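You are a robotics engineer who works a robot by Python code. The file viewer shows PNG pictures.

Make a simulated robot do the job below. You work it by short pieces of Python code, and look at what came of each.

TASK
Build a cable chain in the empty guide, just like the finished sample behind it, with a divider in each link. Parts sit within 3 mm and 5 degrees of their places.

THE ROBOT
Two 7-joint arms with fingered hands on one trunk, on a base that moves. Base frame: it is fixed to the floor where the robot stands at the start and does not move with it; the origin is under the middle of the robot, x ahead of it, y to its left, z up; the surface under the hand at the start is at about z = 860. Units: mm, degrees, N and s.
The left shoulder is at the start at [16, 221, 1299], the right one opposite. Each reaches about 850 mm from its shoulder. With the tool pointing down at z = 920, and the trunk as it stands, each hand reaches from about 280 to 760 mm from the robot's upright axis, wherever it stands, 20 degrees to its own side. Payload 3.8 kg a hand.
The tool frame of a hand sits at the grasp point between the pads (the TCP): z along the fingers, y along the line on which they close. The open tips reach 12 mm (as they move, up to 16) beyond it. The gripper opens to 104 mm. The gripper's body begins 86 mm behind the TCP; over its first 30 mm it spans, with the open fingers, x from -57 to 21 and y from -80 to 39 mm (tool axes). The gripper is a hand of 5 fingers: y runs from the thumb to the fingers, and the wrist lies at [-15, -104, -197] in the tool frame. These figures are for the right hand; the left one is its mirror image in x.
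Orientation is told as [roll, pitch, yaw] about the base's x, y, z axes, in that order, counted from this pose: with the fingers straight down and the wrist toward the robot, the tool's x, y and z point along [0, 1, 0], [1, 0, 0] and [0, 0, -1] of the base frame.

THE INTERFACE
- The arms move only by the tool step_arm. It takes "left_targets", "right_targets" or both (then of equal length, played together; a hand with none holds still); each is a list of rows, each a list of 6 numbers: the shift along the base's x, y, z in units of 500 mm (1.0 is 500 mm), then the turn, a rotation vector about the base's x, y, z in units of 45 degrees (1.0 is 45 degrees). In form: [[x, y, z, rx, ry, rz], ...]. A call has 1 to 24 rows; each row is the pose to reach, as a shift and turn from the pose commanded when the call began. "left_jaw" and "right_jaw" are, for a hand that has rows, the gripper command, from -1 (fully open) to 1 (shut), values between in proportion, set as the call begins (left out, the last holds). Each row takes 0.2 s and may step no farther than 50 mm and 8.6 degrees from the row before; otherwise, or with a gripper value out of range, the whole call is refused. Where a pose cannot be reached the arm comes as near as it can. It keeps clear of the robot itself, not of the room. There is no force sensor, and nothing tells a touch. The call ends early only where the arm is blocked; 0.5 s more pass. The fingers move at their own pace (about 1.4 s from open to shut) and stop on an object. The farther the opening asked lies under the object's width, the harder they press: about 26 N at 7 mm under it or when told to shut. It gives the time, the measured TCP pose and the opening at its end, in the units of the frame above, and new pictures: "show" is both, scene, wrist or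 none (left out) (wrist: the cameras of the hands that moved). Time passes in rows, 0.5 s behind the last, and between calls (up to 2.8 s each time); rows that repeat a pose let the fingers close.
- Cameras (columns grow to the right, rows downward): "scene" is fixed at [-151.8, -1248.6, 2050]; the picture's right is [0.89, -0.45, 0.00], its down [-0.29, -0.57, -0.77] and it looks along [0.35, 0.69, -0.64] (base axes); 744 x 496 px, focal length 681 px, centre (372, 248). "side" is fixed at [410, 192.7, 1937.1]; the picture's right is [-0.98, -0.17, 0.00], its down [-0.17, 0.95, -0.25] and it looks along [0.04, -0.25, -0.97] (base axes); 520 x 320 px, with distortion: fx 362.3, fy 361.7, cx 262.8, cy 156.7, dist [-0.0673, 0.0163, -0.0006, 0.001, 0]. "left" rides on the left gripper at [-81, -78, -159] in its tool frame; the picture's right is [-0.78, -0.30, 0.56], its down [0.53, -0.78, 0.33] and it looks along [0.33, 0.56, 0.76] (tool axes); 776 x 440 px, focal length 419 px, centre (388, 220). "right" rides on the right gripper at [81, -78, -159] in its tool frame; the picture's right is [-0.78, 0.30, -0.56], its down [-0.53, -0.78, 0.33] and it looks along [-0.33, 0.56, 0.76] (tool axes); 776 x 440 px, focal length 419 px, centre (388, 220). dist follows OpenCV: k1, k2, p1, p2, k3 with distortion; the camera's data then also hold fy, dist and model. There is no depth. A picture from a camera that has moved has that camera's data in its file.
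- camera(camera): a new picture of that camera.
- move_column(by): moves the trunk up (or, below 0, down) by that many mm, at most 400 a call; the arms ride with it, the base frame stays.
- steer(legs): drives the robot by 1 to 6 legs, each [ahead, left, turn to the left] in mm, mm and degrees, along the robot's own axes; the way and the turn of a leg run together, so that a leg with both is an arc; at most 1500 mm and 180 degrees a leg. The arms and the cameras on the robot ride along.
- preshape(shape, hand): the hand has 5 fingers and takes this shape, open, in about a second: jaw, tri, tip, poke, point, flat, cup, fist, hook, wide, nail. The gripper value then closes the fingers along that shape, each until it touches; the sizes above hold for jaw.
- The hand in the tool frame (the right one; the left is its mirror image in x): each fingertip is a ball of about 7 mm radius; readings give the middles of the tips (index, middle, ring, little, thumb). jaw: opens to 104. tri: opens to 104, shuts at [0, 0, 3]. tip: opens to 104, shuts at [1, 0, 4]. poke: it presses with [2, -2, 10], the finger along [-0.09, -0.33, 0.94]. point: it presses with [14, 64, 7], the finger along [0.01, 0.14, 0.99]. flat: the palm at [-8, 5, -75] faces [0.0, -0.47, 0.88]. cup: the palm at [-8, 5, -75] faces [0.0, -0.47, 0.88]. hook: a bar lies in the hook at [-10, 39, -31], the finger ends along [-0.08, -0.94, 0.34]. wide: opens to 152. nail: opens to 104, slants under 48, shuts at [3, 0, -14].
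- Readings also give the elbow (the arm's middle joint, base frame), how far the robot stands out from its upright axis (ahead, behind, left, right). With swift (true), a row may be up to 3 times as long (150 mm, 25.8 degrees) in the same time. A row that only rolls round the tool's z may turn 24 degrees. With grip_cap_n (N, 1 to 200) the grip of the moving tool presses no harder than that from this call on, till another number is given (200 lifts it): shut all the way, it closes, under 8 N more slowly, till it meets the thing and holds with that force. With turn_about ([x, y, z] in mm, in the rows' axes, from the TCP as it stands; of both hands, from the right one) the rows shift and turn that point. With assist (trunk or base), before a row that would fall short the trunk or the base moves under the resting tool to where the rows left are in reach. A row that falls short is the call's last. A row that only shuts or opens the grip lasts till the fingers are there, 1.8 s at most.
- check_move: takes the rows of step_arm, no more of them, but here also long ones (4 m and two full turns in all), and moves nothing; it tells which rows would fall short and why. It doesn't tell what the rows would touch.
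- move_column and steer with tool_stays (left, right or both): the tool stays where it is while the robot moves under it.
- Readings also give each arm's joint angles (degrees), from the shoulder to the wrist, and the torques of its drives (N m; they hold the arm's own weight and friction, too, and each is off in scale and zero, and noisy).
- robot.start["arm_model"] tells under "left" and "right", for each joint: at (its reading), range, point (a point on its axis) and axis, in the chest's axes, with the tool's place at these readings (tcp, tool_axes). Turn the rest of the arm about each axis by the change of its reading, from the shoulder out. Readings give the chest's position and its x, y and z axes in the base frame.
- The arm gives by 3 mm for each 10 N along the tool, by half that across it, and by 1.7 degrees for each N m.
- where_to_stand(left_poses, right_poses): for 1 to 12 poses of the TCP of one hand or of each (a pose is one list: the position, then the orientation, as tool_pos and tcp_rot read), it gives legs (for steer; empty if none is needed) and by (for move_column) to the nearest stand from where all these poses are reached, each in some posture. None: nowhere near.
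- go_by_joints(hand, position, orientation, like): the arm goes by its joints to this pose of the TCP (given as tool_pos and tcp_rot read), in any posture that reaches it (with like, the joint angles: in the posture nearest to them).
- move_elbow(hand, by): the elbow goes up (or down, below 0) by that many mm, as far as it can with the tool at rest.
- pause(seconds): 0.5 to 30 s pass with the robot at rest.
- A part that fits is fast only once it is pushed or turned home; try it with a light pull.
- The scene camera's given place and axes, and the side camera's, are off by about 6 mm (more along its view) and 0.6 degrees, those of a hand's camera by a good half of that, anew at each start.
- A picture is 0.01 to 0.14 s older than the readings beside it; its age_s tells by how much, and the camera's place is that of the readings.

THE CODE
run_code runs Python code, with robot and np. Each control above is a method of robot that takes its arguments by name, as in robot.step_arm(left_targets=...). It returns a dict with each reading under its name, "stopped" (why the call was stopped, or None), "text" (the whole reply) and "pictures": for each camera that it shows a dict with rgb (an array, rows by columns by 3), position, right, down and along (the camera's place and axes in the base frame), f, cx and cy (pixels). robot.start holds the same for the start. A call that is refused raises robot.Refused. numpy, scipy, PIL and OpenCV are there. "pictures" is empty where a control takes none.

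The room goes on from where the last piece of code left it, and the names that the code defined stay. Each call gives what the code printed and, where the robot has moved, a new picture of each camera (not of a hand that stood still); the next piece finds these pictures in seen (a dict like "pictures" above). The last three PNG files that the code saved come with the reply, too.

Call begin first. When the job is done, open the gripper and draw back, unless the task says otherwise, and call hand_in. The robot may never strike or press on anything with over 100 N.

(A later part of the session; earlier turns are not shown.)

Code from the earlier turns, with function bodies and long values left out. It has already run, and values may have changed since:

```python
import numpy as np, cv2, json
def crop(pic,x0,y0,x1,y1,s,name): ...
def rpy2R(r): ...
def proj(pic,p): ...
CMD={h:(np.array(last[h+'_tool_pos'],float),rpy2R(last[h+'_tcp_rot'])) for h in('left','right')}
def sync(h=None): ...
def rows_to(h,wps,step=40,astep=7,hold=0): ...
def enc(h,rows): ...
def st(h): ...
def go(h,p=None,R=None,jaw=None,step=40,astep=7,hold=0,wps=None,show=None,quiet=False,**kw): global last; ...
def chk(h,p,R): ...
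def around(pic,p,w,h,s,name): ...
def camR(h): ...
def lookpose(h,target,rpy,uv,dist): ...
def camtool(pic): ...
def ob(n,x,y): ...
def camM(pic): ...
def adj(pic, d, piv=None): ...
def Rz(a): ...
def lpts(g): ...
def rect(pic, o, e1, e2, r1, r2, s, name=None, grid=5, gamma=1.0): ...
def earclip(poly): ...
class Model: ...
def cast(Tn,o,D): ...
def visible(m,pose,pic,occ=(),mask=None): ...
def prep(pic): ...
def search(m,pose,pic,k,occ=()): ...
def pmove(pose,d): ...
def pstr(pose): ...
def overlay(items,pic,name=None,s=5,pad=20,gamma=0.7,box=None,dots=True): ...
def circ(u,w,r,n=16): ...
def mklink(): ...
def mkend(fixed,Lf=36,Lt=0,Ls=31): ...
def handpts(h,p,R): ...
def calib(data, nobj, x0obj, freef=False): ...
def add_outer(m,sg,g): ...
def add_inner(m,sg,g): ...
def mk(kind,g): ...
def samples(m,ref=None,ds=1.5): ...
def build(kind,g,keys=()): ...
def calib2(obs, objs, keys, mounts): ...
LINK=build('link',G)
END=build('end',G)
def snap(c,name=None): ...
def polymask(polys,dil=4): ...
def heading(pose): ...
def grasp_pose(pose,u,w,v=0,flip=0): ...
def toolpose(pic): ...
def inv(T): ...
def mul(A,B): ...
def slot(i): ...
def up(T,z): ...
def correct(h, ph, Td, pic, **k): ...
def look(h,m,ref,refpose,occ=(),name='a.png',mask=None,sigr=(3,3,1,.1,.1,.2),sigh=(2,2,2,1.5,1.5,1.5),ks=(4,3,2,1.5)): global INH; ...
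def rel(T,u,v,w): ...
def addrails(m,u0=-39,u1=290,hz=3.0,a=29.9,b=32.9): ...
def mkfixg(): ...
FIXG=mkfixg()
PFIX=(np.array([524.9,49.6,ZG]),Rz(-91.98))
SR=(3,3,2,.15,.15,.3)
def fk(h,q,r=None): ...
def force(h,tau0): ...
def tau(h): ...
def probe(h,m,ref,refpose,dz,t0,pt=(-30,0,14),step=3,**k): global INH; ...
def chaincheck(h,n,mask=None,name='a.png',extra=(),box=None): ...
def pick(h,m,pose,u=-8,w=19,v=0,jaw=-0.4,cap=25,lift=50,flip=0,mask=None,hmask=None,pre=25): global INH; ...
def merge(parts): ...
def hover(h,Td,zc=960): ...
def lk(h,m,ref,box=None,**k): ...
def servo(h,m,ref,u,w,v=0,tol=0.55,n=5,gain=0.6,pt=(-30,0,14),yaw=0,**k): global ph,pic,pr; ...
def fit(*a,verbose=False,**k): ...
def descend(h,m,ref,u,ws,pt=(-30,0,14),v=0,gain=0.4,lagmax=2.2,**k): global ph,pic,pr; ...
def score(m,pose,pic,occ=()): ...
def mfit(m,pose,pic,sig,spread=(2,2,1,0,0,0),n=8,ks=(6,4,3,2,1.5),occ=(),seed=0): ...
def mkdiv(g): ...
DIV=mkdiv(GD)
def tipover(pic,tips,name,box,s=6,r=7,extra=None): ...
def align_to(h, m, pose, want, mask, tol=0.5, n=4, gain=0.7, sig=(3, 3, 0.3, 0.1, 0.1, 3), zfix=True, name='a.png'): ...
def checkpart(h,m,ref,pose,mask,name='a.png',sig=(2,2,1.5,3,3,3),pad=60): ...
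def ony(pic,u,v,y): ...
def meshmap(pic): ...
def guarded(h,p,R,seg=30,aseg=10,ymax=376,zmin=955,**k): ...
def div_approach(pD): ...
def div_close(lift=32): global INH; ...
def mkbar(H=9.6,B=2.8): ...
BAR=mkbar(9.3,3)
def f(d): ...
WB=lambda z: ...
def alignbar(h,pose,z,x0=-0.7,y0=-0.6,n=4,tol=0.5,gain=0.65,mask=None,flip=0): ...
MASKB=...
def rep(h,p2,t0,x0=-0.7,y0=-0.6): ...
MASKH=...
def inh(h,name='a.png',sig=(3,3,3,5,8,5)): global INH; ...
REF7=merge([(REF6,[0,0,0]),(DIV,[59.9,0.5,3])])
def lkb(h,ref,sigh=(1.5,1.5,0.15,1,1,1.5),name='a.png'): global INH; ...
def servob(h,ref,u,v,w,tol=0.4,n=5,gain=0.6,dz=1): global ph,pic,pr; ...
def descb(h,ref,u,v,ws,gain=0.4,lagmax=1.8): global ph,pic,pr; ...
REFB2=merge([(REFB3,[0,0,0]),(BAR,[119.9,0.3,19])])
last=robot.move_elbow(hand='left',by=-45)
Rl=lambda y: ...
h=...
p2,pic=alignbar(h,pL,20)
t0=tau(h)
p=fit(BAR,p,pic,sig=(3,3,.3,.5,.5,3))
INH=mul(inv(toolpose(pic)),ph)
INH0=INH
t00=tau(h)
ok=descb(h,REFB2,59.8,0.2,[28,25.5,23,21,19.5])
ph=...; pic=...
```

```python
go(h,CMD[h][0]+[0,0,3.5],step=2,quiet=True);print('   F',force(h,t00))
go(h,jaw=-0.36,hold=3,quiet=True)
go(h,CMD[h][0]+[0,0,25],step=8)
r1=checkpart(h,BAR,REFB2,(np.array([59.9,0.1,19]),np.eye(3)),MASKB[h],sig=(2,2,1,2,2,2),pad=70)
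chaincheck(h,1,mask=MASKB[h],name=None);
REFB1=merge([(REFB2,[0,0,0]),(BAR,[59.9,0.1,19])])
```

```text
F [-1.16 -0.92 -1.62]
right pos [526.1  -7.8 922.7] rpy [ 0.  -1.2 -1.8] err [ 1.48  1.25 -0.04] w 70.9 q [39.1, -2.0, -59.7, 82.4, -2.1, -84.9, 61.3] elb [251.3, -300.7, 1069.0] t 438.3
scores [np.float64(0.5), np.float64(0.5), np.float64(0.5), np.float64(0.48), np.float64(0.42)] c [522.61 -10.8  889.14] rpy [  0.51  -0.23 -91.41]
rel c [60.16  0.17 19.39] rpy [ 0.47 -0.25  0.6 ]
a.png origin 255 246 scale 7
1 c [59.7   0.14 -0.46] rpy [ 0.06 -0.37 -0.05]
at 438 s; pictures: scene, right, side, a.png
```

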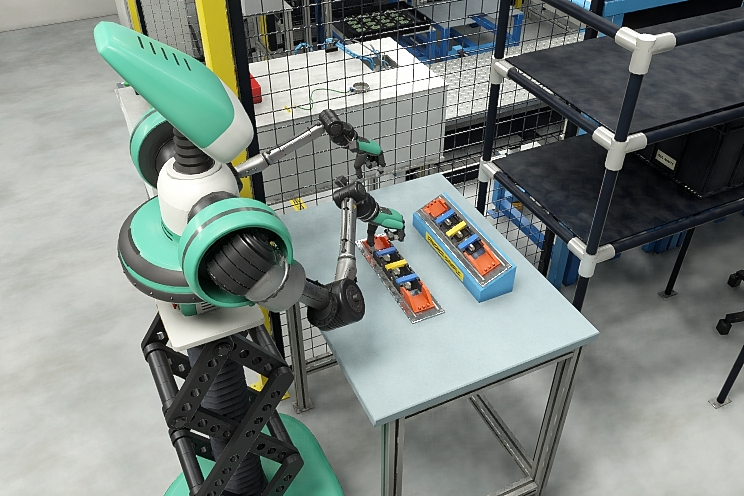

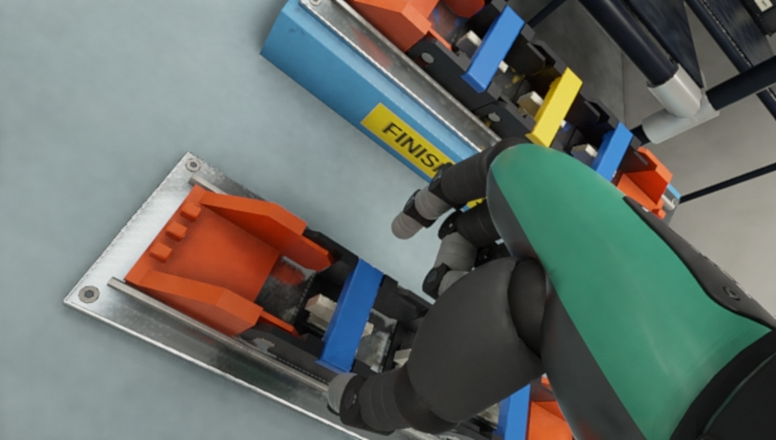

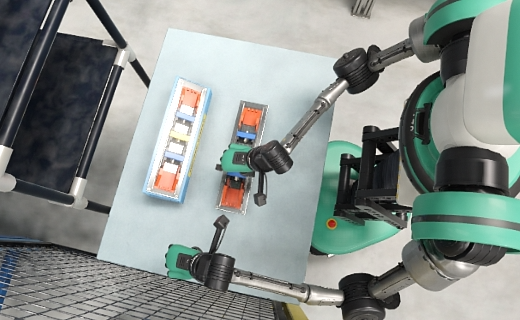

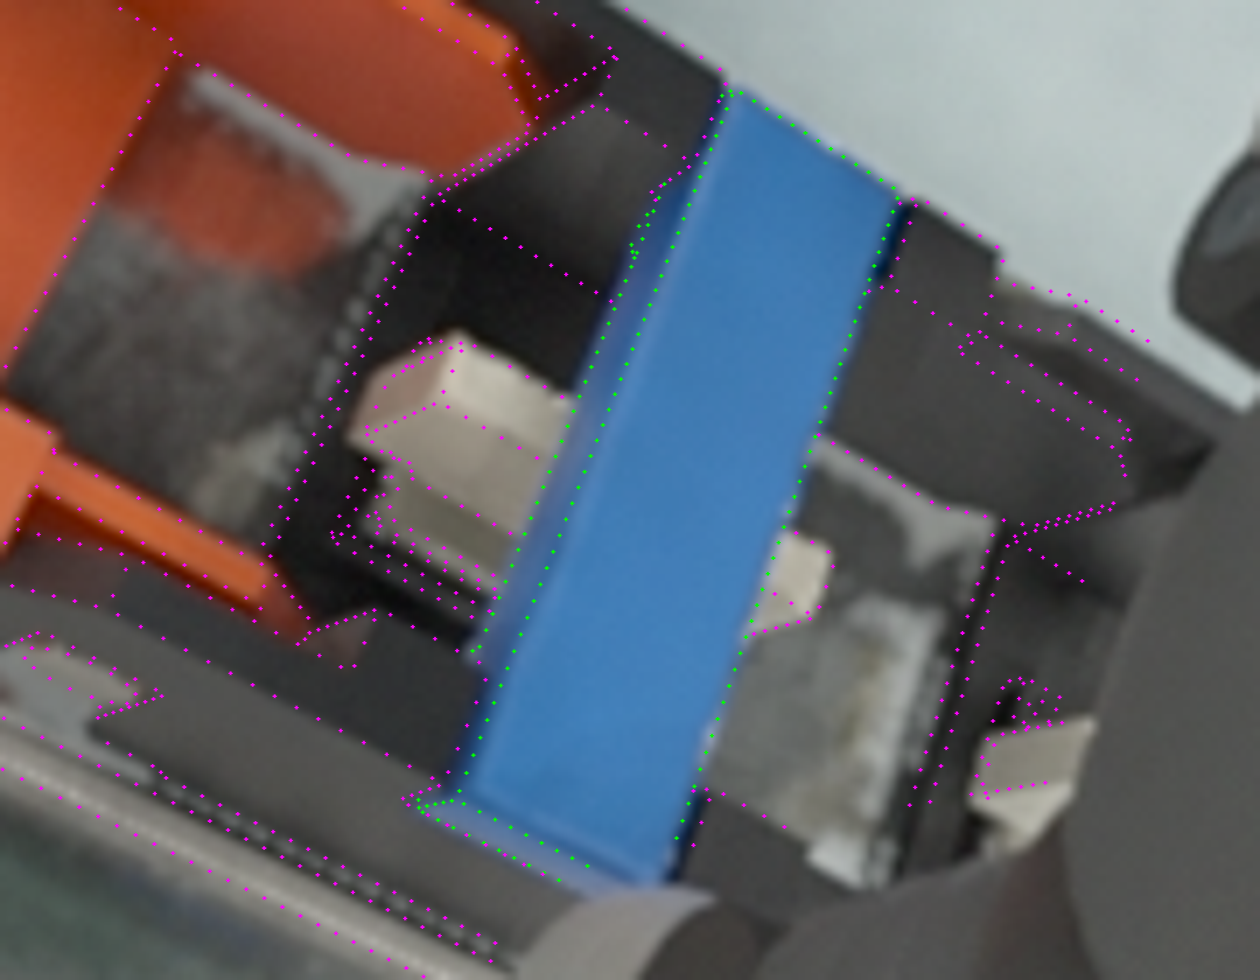

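```python
go(h,CMD[h][0]+[0,0,30],quiet=True)
last=robot.preshape(shape='poke',hand=h);print(last['text'][:200]);print(last['right_fingertips'])
Rp=rpy2R([0,0,-2])
def overbar(i,gap):
    top=slot(i)[0]+[0,0,28.3]
    return top+[0,0,gap]-Rp@[2,-2,10]
go(h,overbar(1,15),Rp,step=15,hold=2);print(last['right_fingertips'])
pic=snap(h);tipover(pic,[last['right_fingertips'][0]],'a.png',(290,200,490,400),s=5)
```

```text
clock: 440.5
left_tool_pos: [598.6, 233.0, 967.1]
left_tcp_rot: [-0.1, -1.0, -0.1]
left_gripper_width: 34.5
left_shape: tip
left_fingertips: [[-0.3, 25.9, 4.4], [8.5, -4.4, -47.3], [24.9, -7.0, -55.7]
[[2.4, 4.3, 4.0], [-8.7, -2.4, -41.0], [-26.5, -6.5, -51.9], [-39.4, -8.7, -56.8], [10.2, -0.9, -36.3]]
right pos [524.1 -12.7 924.8] rpy [-0.1 -0.1 -1.8] err [-0.66 -0.27  1.3 ] w 0.0 q [42.5, -0.2, -62.5, 82.8, 2.9, -85.8, 63.5] elb [260.6, -308.2, 1078.1] t 441.4
[[1.4, -0.2, 3.1], [-9.0, -3.3, -47.2], [-25.2, -7.2, -54.2], [-37.3, -9.2, -60.6], [6.4, -2.6, -40.8]]
a.png origin 290 200 scale 5.0
at 441 s; pictures: scene, right, side, a.png
```

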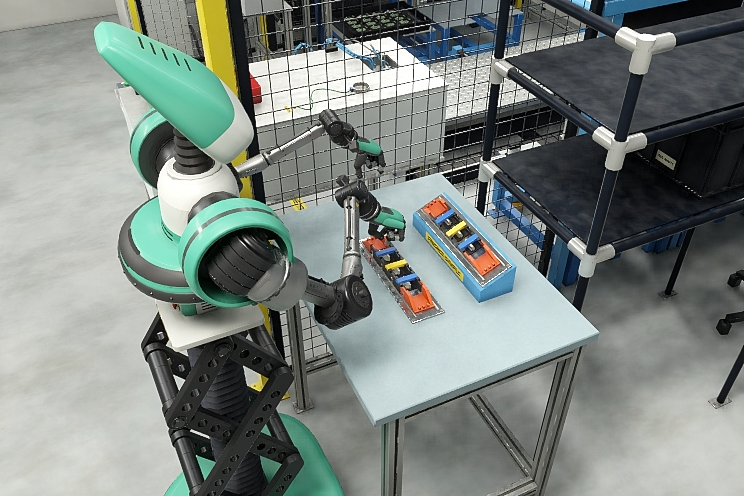

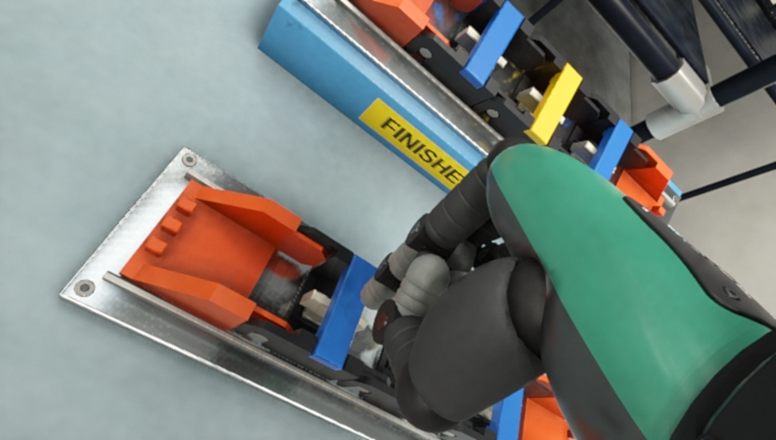

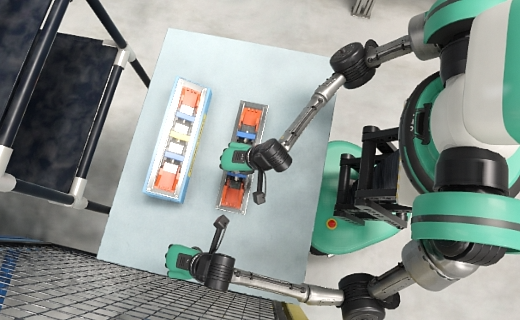

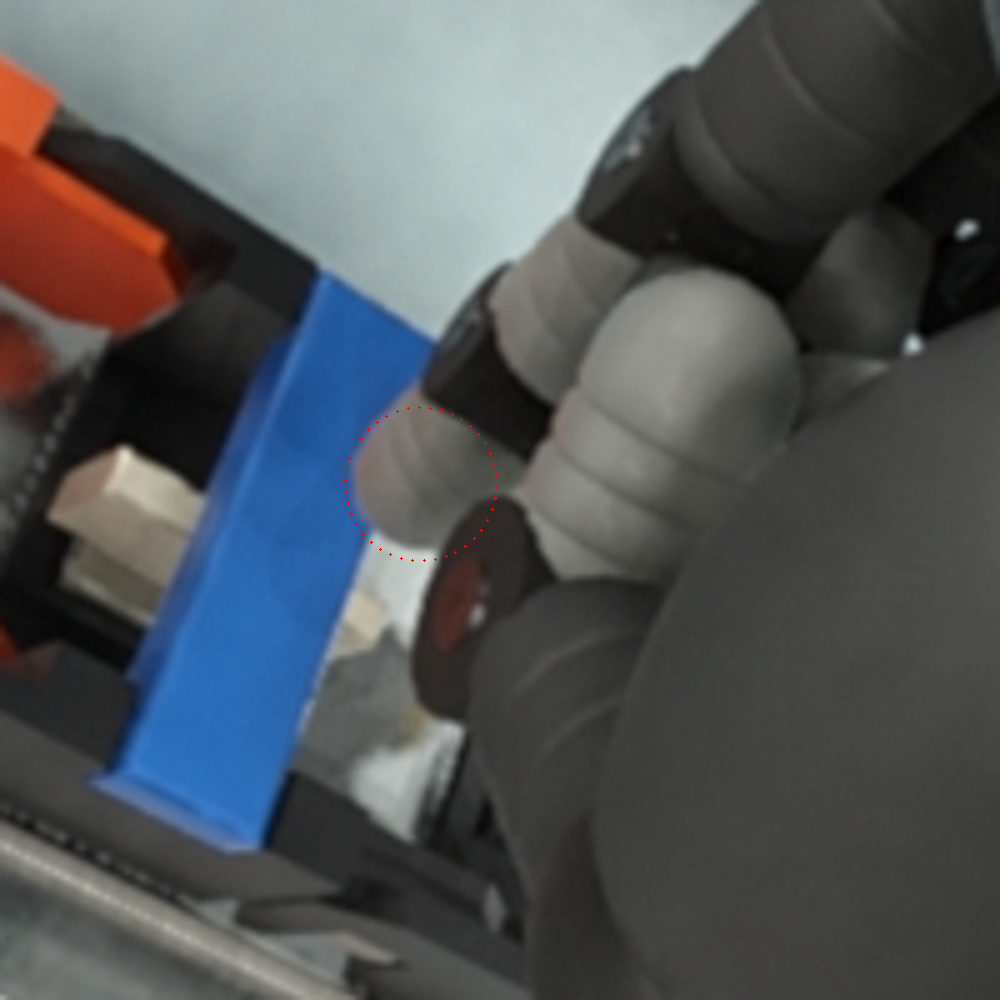

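```python
MASKP=polymask([[(358,290),(375,262),(410,225),(440,200),(490,145),(540,135),(776,130),(776,440),(400,440),(385,370),(370,330),(375,312),(362,306)]],dil=2)
def overbar(i,gap):
    return slot(i)[0]+[0,0,28.3+gap]-Rp@[1.0,0,10]
def press(i,fmax=20):
    go(h,overbar(i,4),Rp,step=6,quiet=True);t0=tau(h)
    for k in range(9):
        go(h,CMD[h][0]+[0,0,-4 if k==0 else -2],step=2,quiet=True);F=force(h,t0)
        pic=snap(h);pic['mask']=MASKP
        pr=fit(REFB1,PFIX,pic,sig=SR,ks=(4,3,2,1.5));t=last[h+'_fingertips'][0]
        print('cmd %.1f'%CMD[h][0][2],'F',F,'tip',t,'tip in guide',mul(inv(pr),(pic['pt']+pic['Rt']@t,np.eye(3)))[0])
        if -F[2]>fmax or abs(t[1])>9 or abs(t[0]-1.4)>4: break
    crop(pic,290,200,490,400,4,'b.png')
    go(h,overbar(i,22),Rp,step=5,quiet=True)
press(1)
checkpart(h,BAR,REFB2,(np.array([59.9,0.1,19]),np.eye(3)),MASKP,sig=(2,2,1,2,2,2),pad=70);
```

```text
cmd 908.5 F [ 1.19  1.44 -1.11] tip [1.4, -0.2, 3.1] tip in guide [59.88 -0.06 35.5 ]
cmd 906.5 F [ 1.    2.7  -5.45] tip [2.4, -0.2, 3.9] tip in guide [58.84  0.65 34.34]
cmd 904.5 F [ 0.04  1.2  -5.77] tip [1.1, -0.3, 2.8] tip in guide [59.77  1.03 35.15]
cmd 902.5 F [ 0.41  0.96 -9.78] tip [3.4, -1.2, 2.0] tip in guide [57.54 -0.12 35.54]
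cmd 900.5 F [ -0.67   1.31 -13.48] tip [3.4, -1.2, 2.0] tip in guide [57.61  0.8  35.73]
cmd 898.5 F [ -0.02   1.48 -15.52] tip [1.8, -0.8, 3.1] tip in guide [58.98 -0.04 34.44]
cmd 896.5 F [  1.75   4.05 -21.5 ] tip [1.8, -0.8, 3.1] tip in guide [59.08  0.65 34.75]
scores [np.float64(0.56), np.float64(0.54), np.float64(0.52), np.float64(0.51), np.float64(0.44)] c [523.77 -10.46 888.81] rpy [  0.65   1.46 -90.97]
rel c [59.65  0.66 19.27] rpy [0.65 1.47 1.07]
a.png origin 246 239 scale 7
at 448 s; pictures: scene, right, side, b.png, a.png
```

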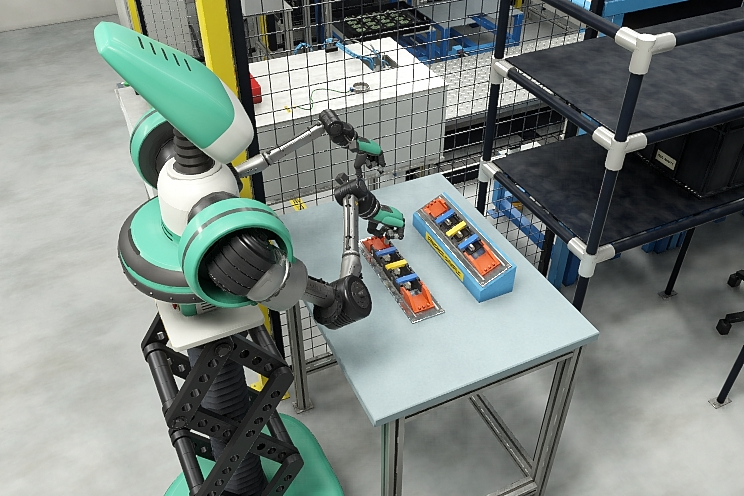

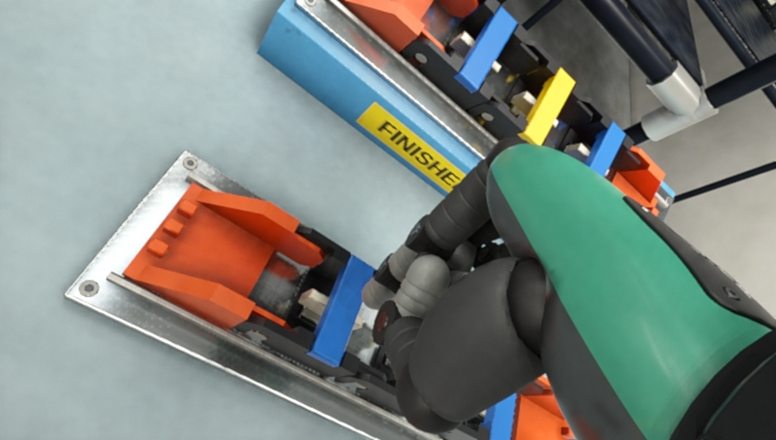

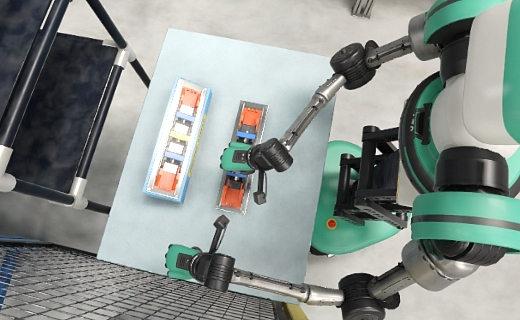

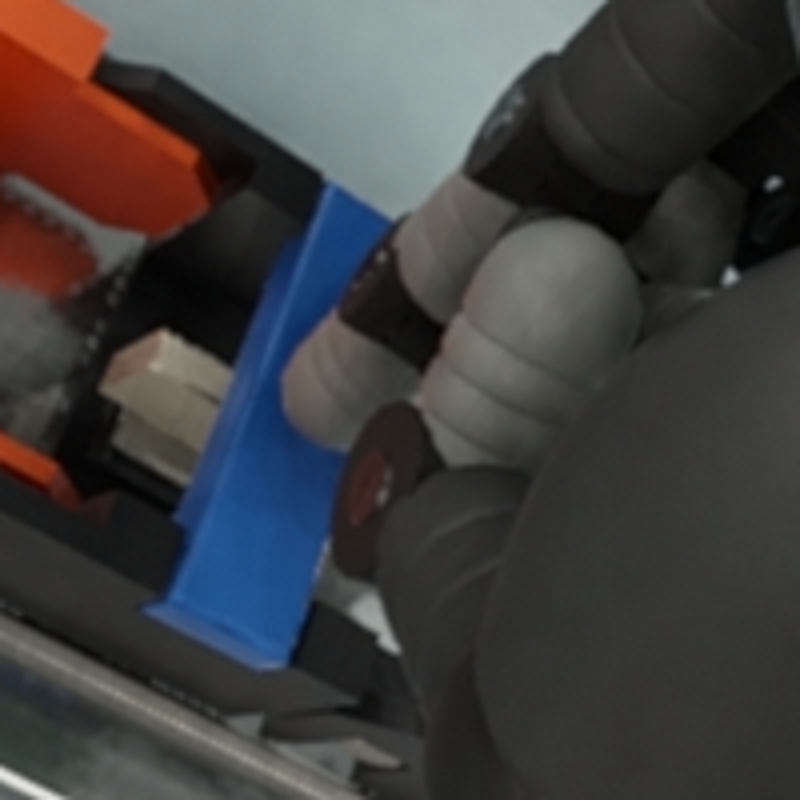

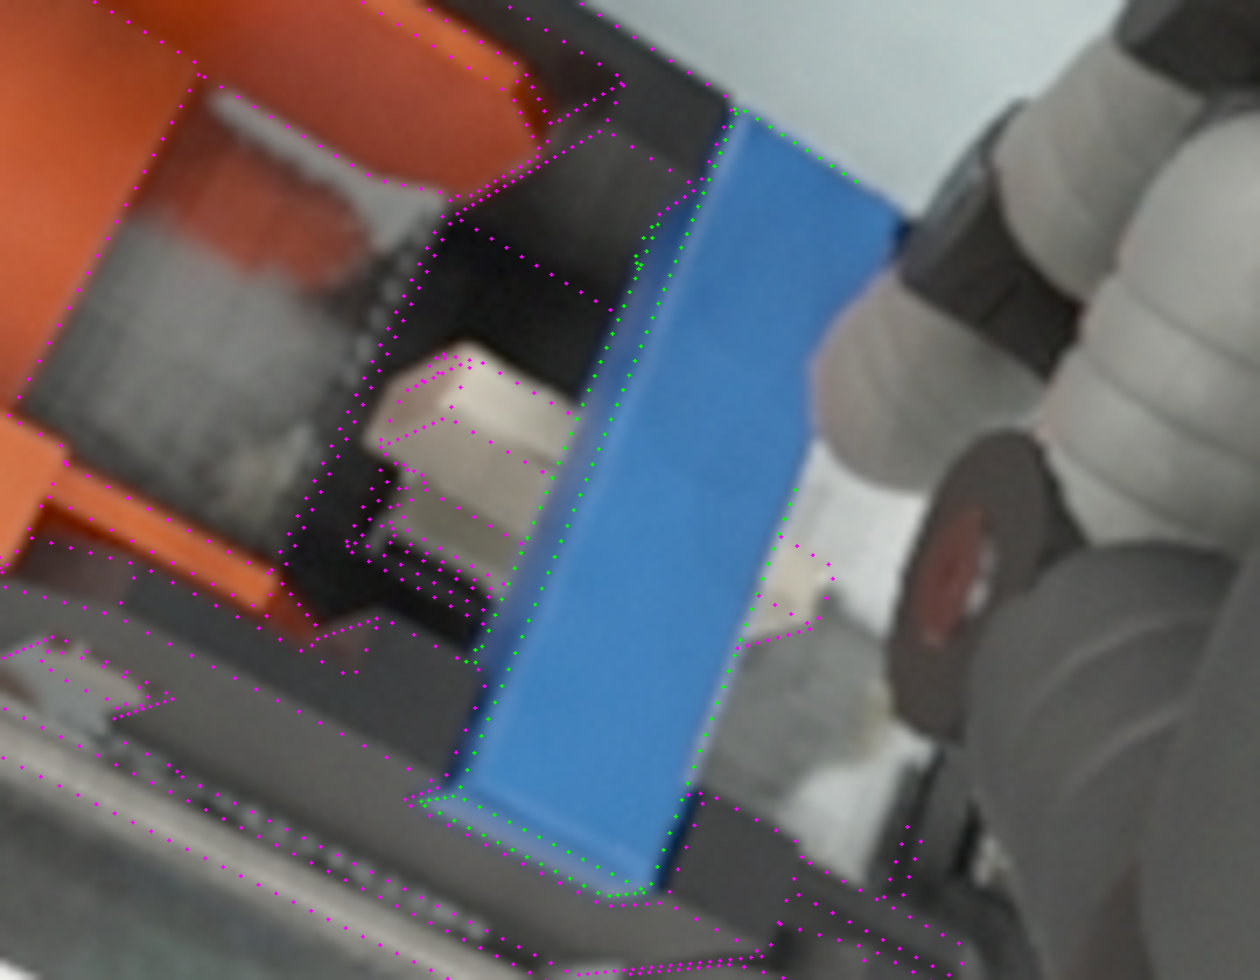

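```python
for i in (2,3):
    go(h,overbar(i,22),Rp,step=20,quiet=True)
    press(i,18)
    checkpart(h,BAR,REF7,(np.array([60*i-0.1,0.2,19]),np.eye(3)),MASKP,sig=(2,2,1,2,2,2),pad=70,name='c.png' if i==2 else 'a.png')
```

```text
cmd 908.5 F [-1.56 -0.62  0.82] tip [2.1, 0.6, 3.2] tip in guide [119.92   1.75  35.19]
cmd 906.5 F [-2.1   0.86 -3.06] tip [2.1, 0.6, 3.2] tip in guide [119.56   1.53  35.08]
cmd 904.5 F [-1.17  1.32 -6.61] tip [1.8, -0.4, 3.0] tip in guide [119.91   1.39  35.04]
cmd 902.5 F [-3.56 -0.24 -9.75] tip [1.8, -0.4, 3.0] tip in guide [119.93   1.66  34.89]
cmd 900.5 F [ -2.23   1.13 -11.44] tip [1.7, -0.8, 2.8] tip in guide [119.91   1.42  34.94]
cmd 898.5 F [ -3.93  -0.13 -15.44] tip [1.9, -0.1, 2.4] tip in guide [119.61   1.75  35.67]
cmd 896.5 F [ -4.18   1.9  -19.59] tip [1.5, -0.9, 3.1] tip in guide [120.09   1.47  34.66]
scores [np.float64(0.49), np.float64(0.48), np.float64(0.44), np.float64(0.43), np.float64(0.37)] c [520.91 -70.3  888.42] rpy [  0.59   1.48 -91.51]
rel c [119.65   0.51  19.14] rpy [0.61 1.52 0.57]
c.png origin 245 239 scale 7
cmd 908.5 F [-1.04 -0.69  0.19] tip [1.4, 1.6, 3.3] tip in guide [180.62   3.02  34.89]
cmd 906.5 F [-0.83 -1.47 -2.63] tip [3.0, -0.1, 3.2] tip in guide [179.12   1.13  34.66]
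cmd 904.5 F [-0.83  0.51 -6.43] tip [1.6, -1.0, 3.0] tip in guide [179.92   0.2   34.57]
cmd 902.5 F [-0.36  1.91 -8.96] tip [3.0, -1.4, 2.2] tip in guide [178.49  -0.17  35.11]
cmd 900.5 F [ -2.52  -0.94 -10.93] tip [2.5, -0.5, 3.4] tip in guide [178.98   1.67  34.17]
cmd 898.5 F [ -1.11   0.3  -14.57] tip [2.5, -0.5, 3.4] tip in guide [178.85   0.93  33.87]
cmd 896.5 F [ -0.14   0.68 -18.14] tip [2.5, -0.5, 3.4] tip in guide [178.92   1.92  34.3 ]
scores [np.float64(0.48), np.float64(0.47), np.float64(0.45), np.float64(0.45), np.float64(0.4)] c [ 519.78 -129.66  889.64] rpy [  0.41  -0.15 -91.9 ]
rel c [179.71   0.68  19.31] rpy [ 0.5  -0.05  0.15]
a.png origin 244 239 scale 7
at 464 s; pictures: scene, right, side, c.png, b.png, a.png
```

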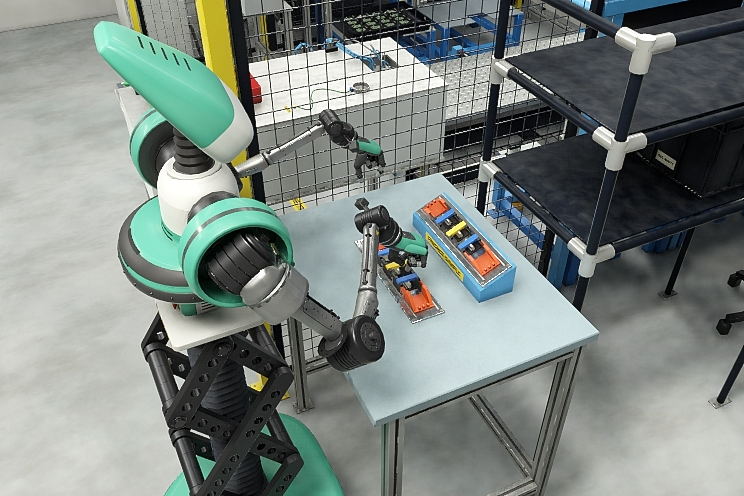

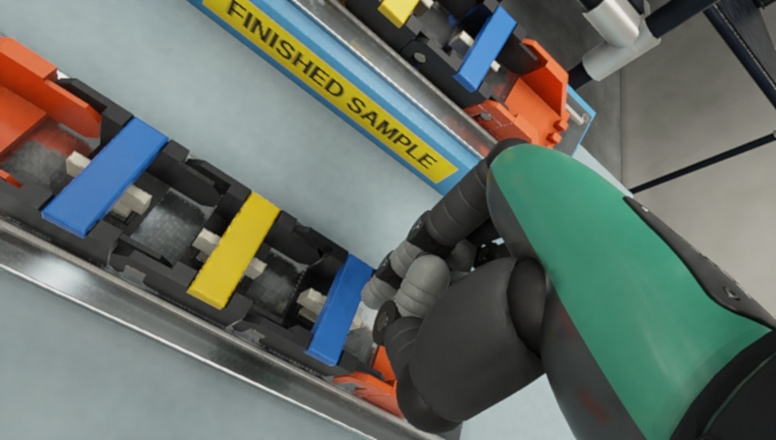

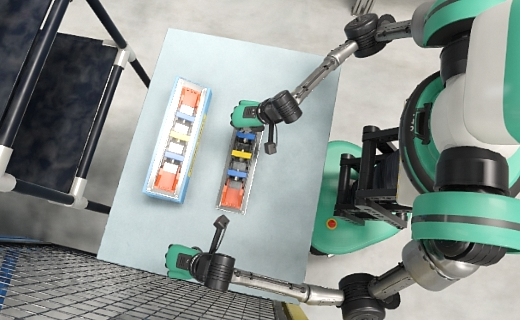

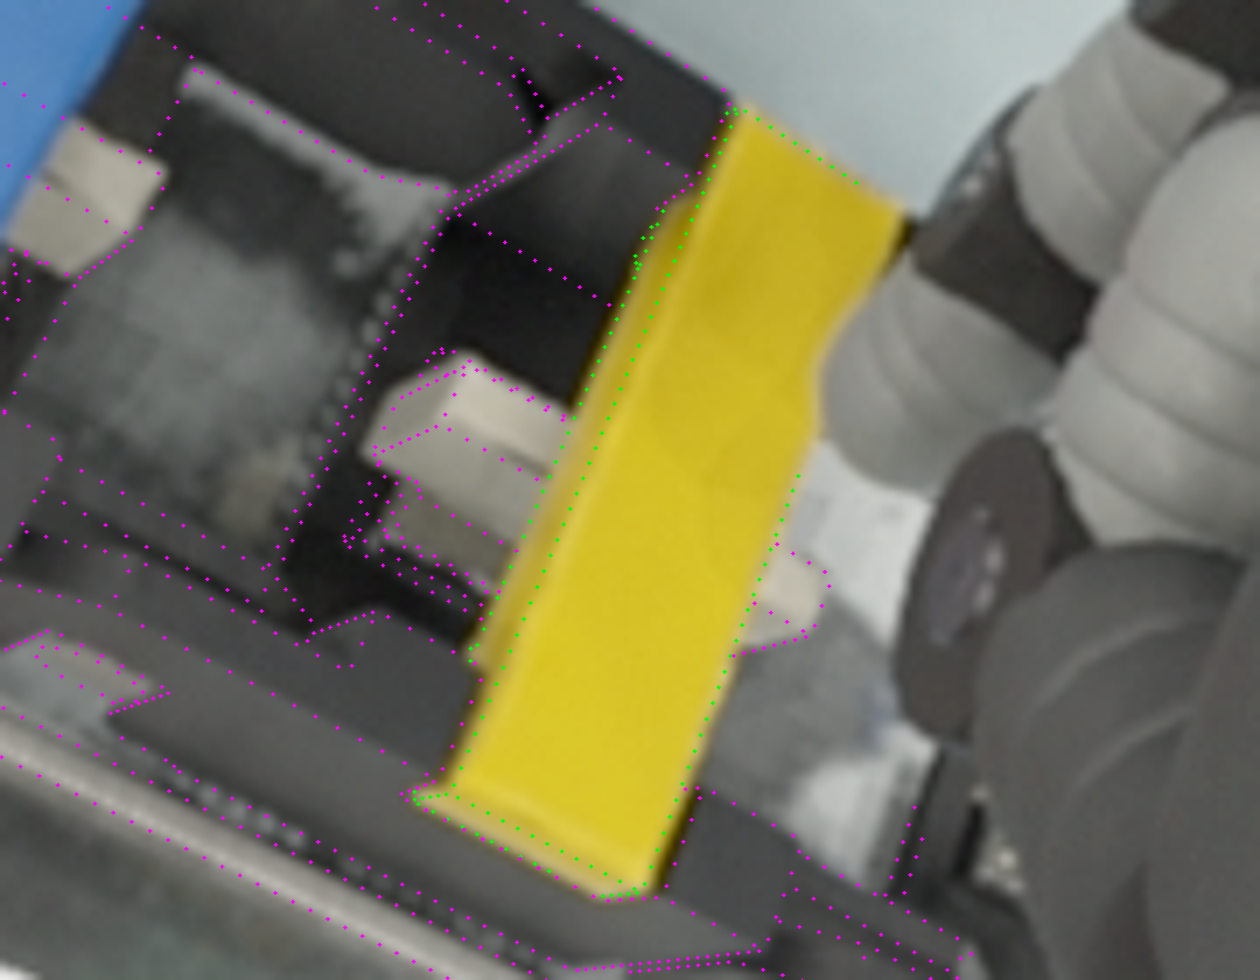

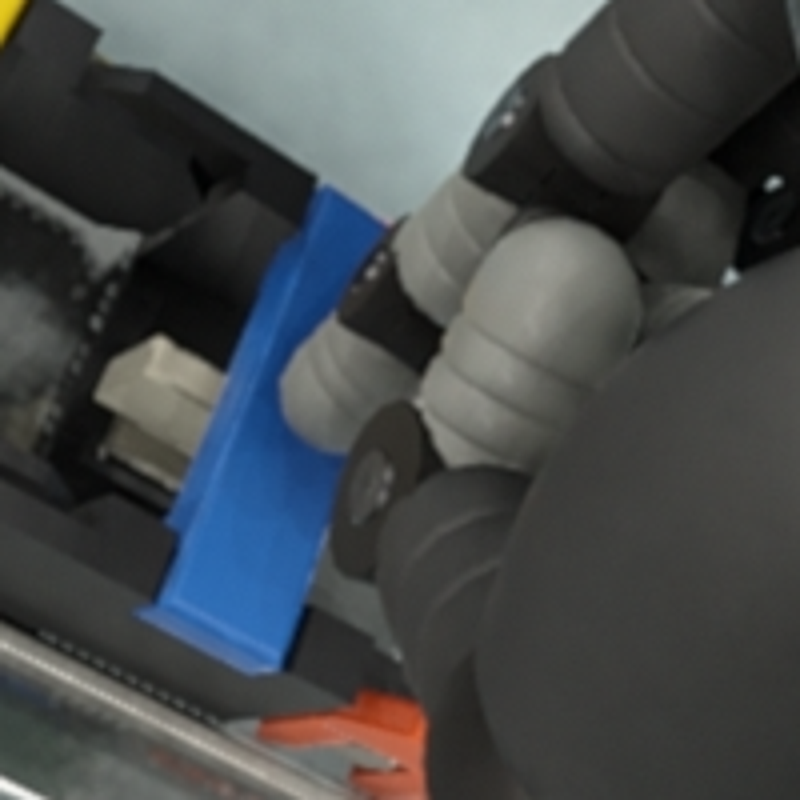

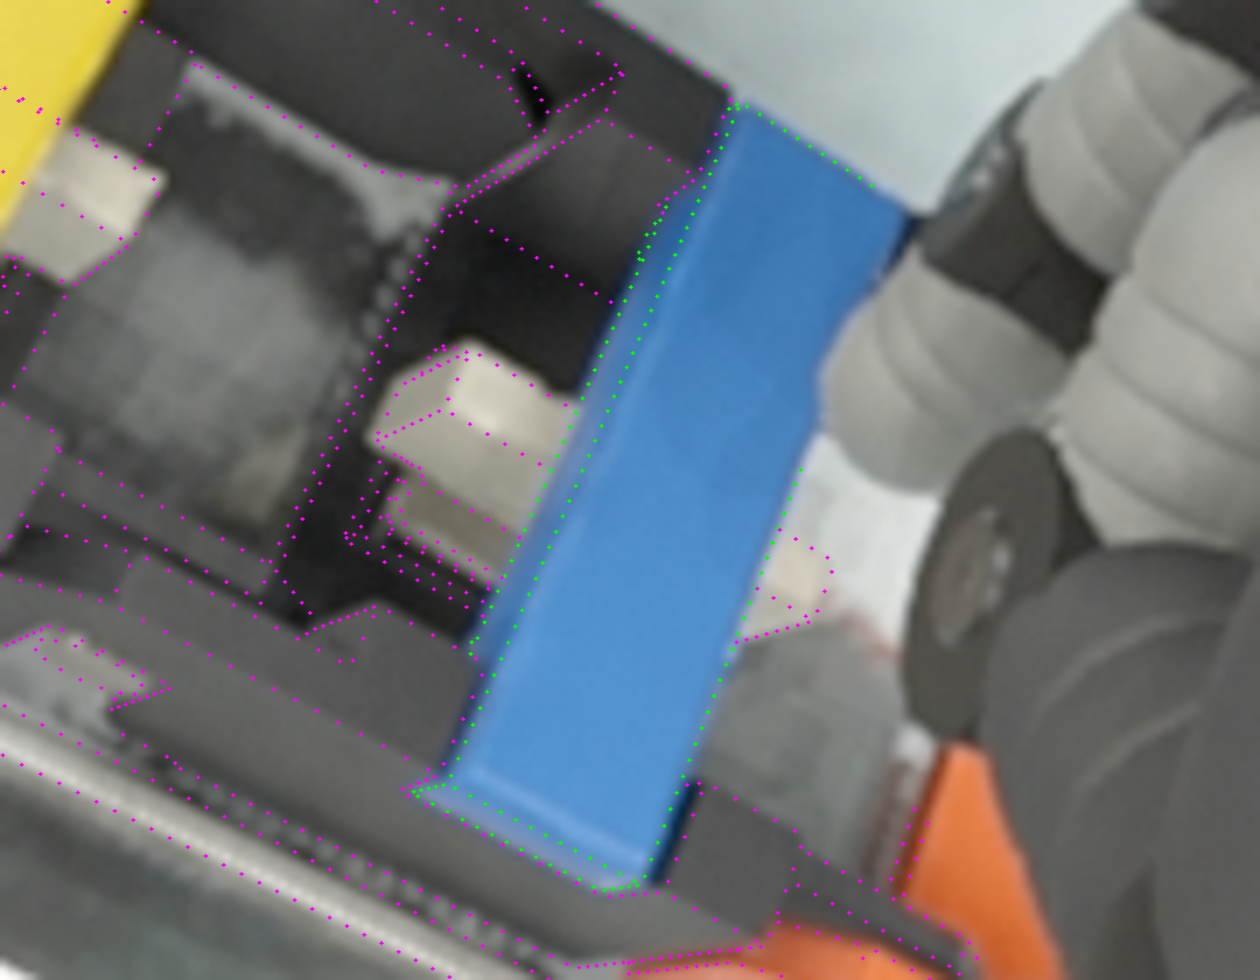

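```python
go(h,CMD[h][0]+[0,0,45],quiet=True)
go(h,[430,-230,975],[0,0,0],quiet=True)
last=robot.preshape(shape='tip',hand=h)
go(h,jaw=-1,hold=4)
pic=snap(h,'fin1');crop(pic,0,0,520,400,2.5,'a.png')
go(h,[400,-210,930],[0,0,10],hold=1)
pic2=snap(h,'fin2');crop(pic2,0,0,620,400,2.1,'b.png')
```

```text
right pos [ 428.7 -229.5  976.4] rpy [-0.2 -0.1 -0.1] err [-1.3  0.5  1.4] w 100.1 q [24.2, 43.5, -46.4, 133.1, 16.2, -90.3, 58.5] elb [165.7, -522.0, 1088.3] t 468.2
right pos [ 398.9 -211.5  930.9] rpy [-0.2 -0.2  9.7] err [-1.1 -1.5  0.9] w 100.1 q [19.6, 46.7, -52.4, 133.1, 12.3, -79.2, 55.5] elb [144.0, -529.9, 1090.7] t 469.4
at 469 s; pictures: scene, right, side, a.png, b.png
```

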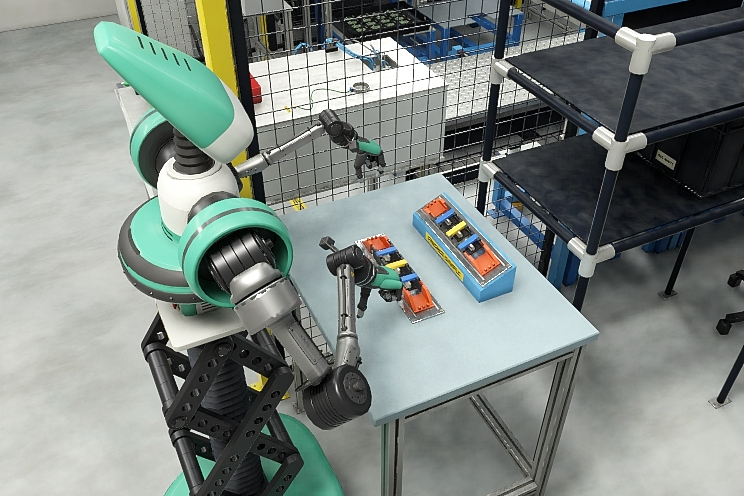

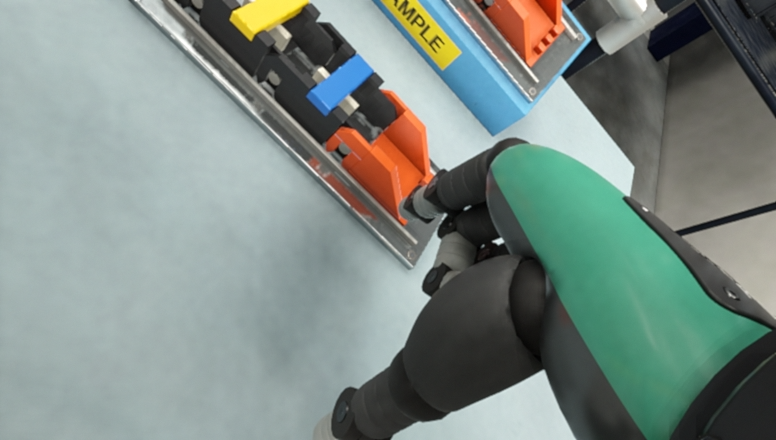

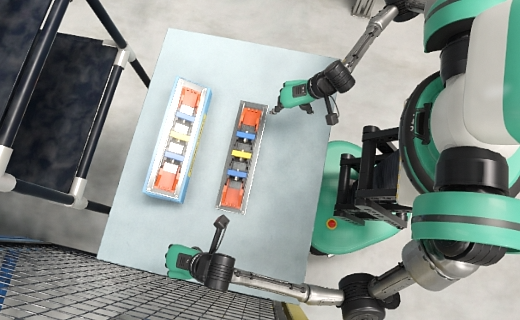

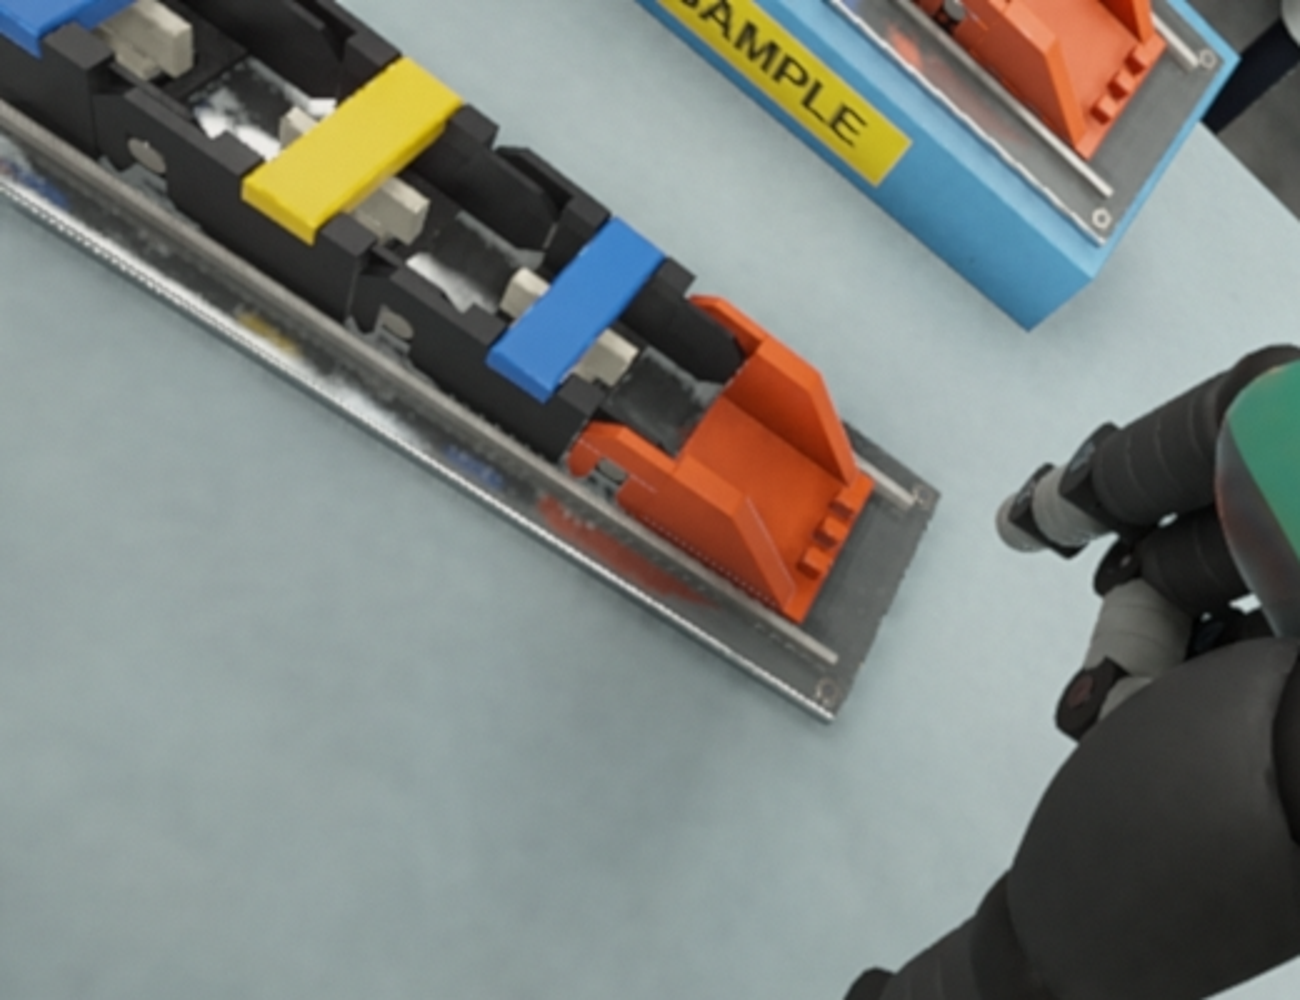

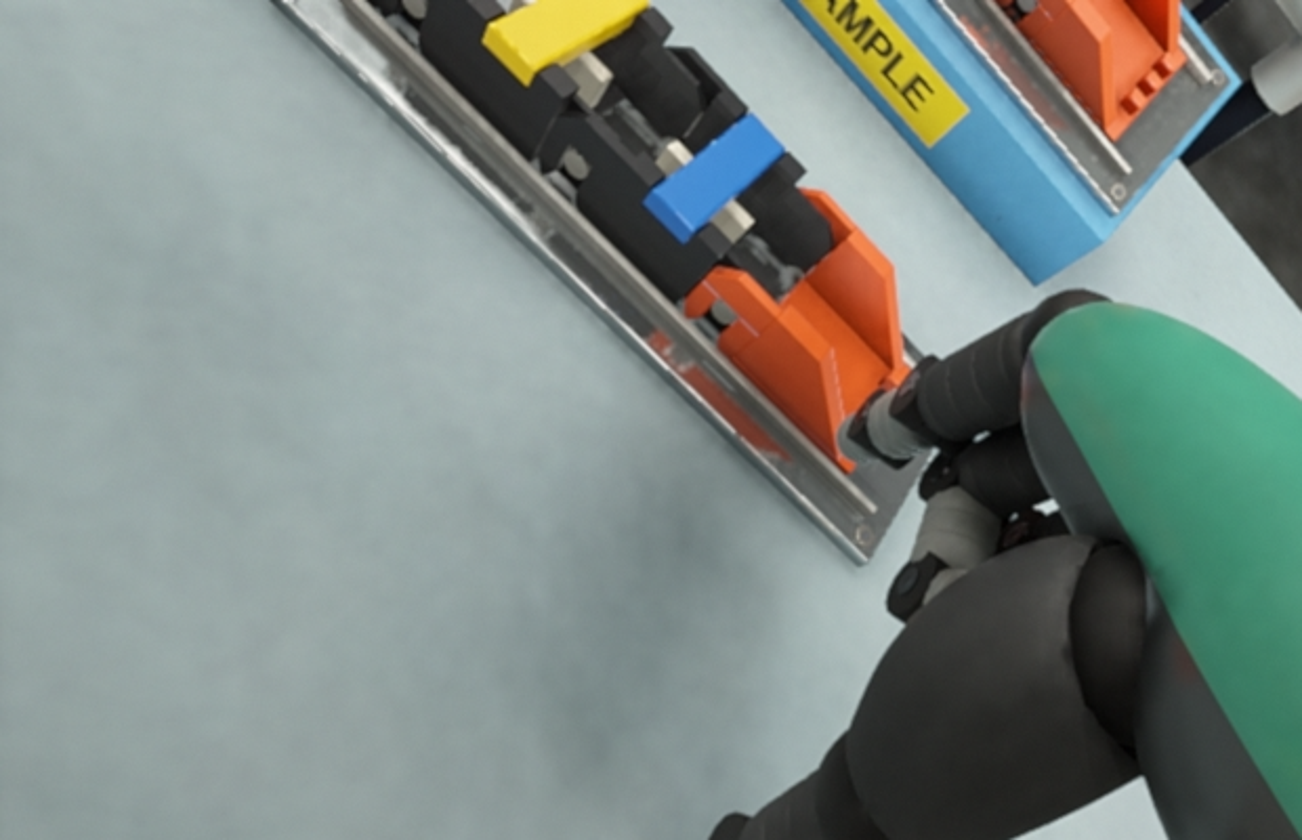

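```python
go(h,[420,-200,990],[0,0,5],quiet=True)
go(h,[520,-190,1025],[0,0,-5],hold=1)
pic=snap(h,'fin3');pic['mask']=polymask([[(398,222),(402,200),(430,172),(470,145),(540,135),(776,130),(776,440),(310,440),(335,390),(400,345),(420,300),(422,270),(438,245),(440,218),(415,224)]],dil=3)
pr=fit(FIXG,PFIX,pic,sig=SR,ks=(4,3,2,1.5),occ=[(REFB1,PFIX)])
pr=fit(REFB1,pr,pic,sig=SR,ks=(4,3,2,1.5))
items=[('link%d'%i,LINK,[60*i,0,0]) for i in (1,2,3)]+[('end',END,[240,0,0])]+[('div%d'%i,DIV,[60*i,0,3]) for i in (1,2,3)]+[('bar%d'%i,BAR,[60*i,0,19]) for i in (1,2,3)]
P_=[(m,rel(pr,*o)) for n,m,o in items];out=[]
for k,(n,m,o) in enumerate(items):
    q=fit(m,P_[k][1],pic,sig=(3,3,1.5,3,3,3),ks=(4,3,2,1.5),occ=P_[:k]+P_[k+1:]+[(FIXG,pr)]);r=mul(inv(pr),q);out.append((m,q));print(n,pstr((r[0]-o,r[1])))
crop(pic,0,0,520,440,2.5,'a.png')
```

```text
right pos [ 519.6 -188.8 1026.2] rpy [ 0.   0.1 -4.7] err [-0.4  1.2  1.2] w 100.1 q [41.0, 26.6, -46.9, 114.2, 18.3, -97.9, 55.0] elb [246.0, -445.8, 1093.4] t 471.6
link1 c [ 0.5   0.18 -0.14] rpy [ 0.32 -0.18  0.27]
link2 c [ 0.36  0.3  -0.5 ] rpy [ 0.06 -0.95  0.2 ]
link3 c [-0.37  0.73 -0.57] rpy [-0.11 -0.26  0.23]
end c [-0.48  0.12  0.19] rpy [ 0.05 -0.16 -0.  ]
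div1 c [0.29 0.37 0.02] rpy [-0.66 -0.19  0.04]
div2 c [-0.04 -0.21  0.12] rpy [-0.63  0.3   0.04]
div3 c [-0.4   0.51  0.18] rpy [-0.76 -0.11 -0.34]
bar1 c [0.04 0.23 0.03] rpy [ 0.05 -0.46  0.22]
bar2 c [-0.3   0.2   0.38] rpy [0.44 0.7  0.1 ]
bar3 c [-0.47 -0.04  0.43] rpy [ 1.16 -0.29 -0.09]
at 472 s; pictures: scene, right, side, a.png
```

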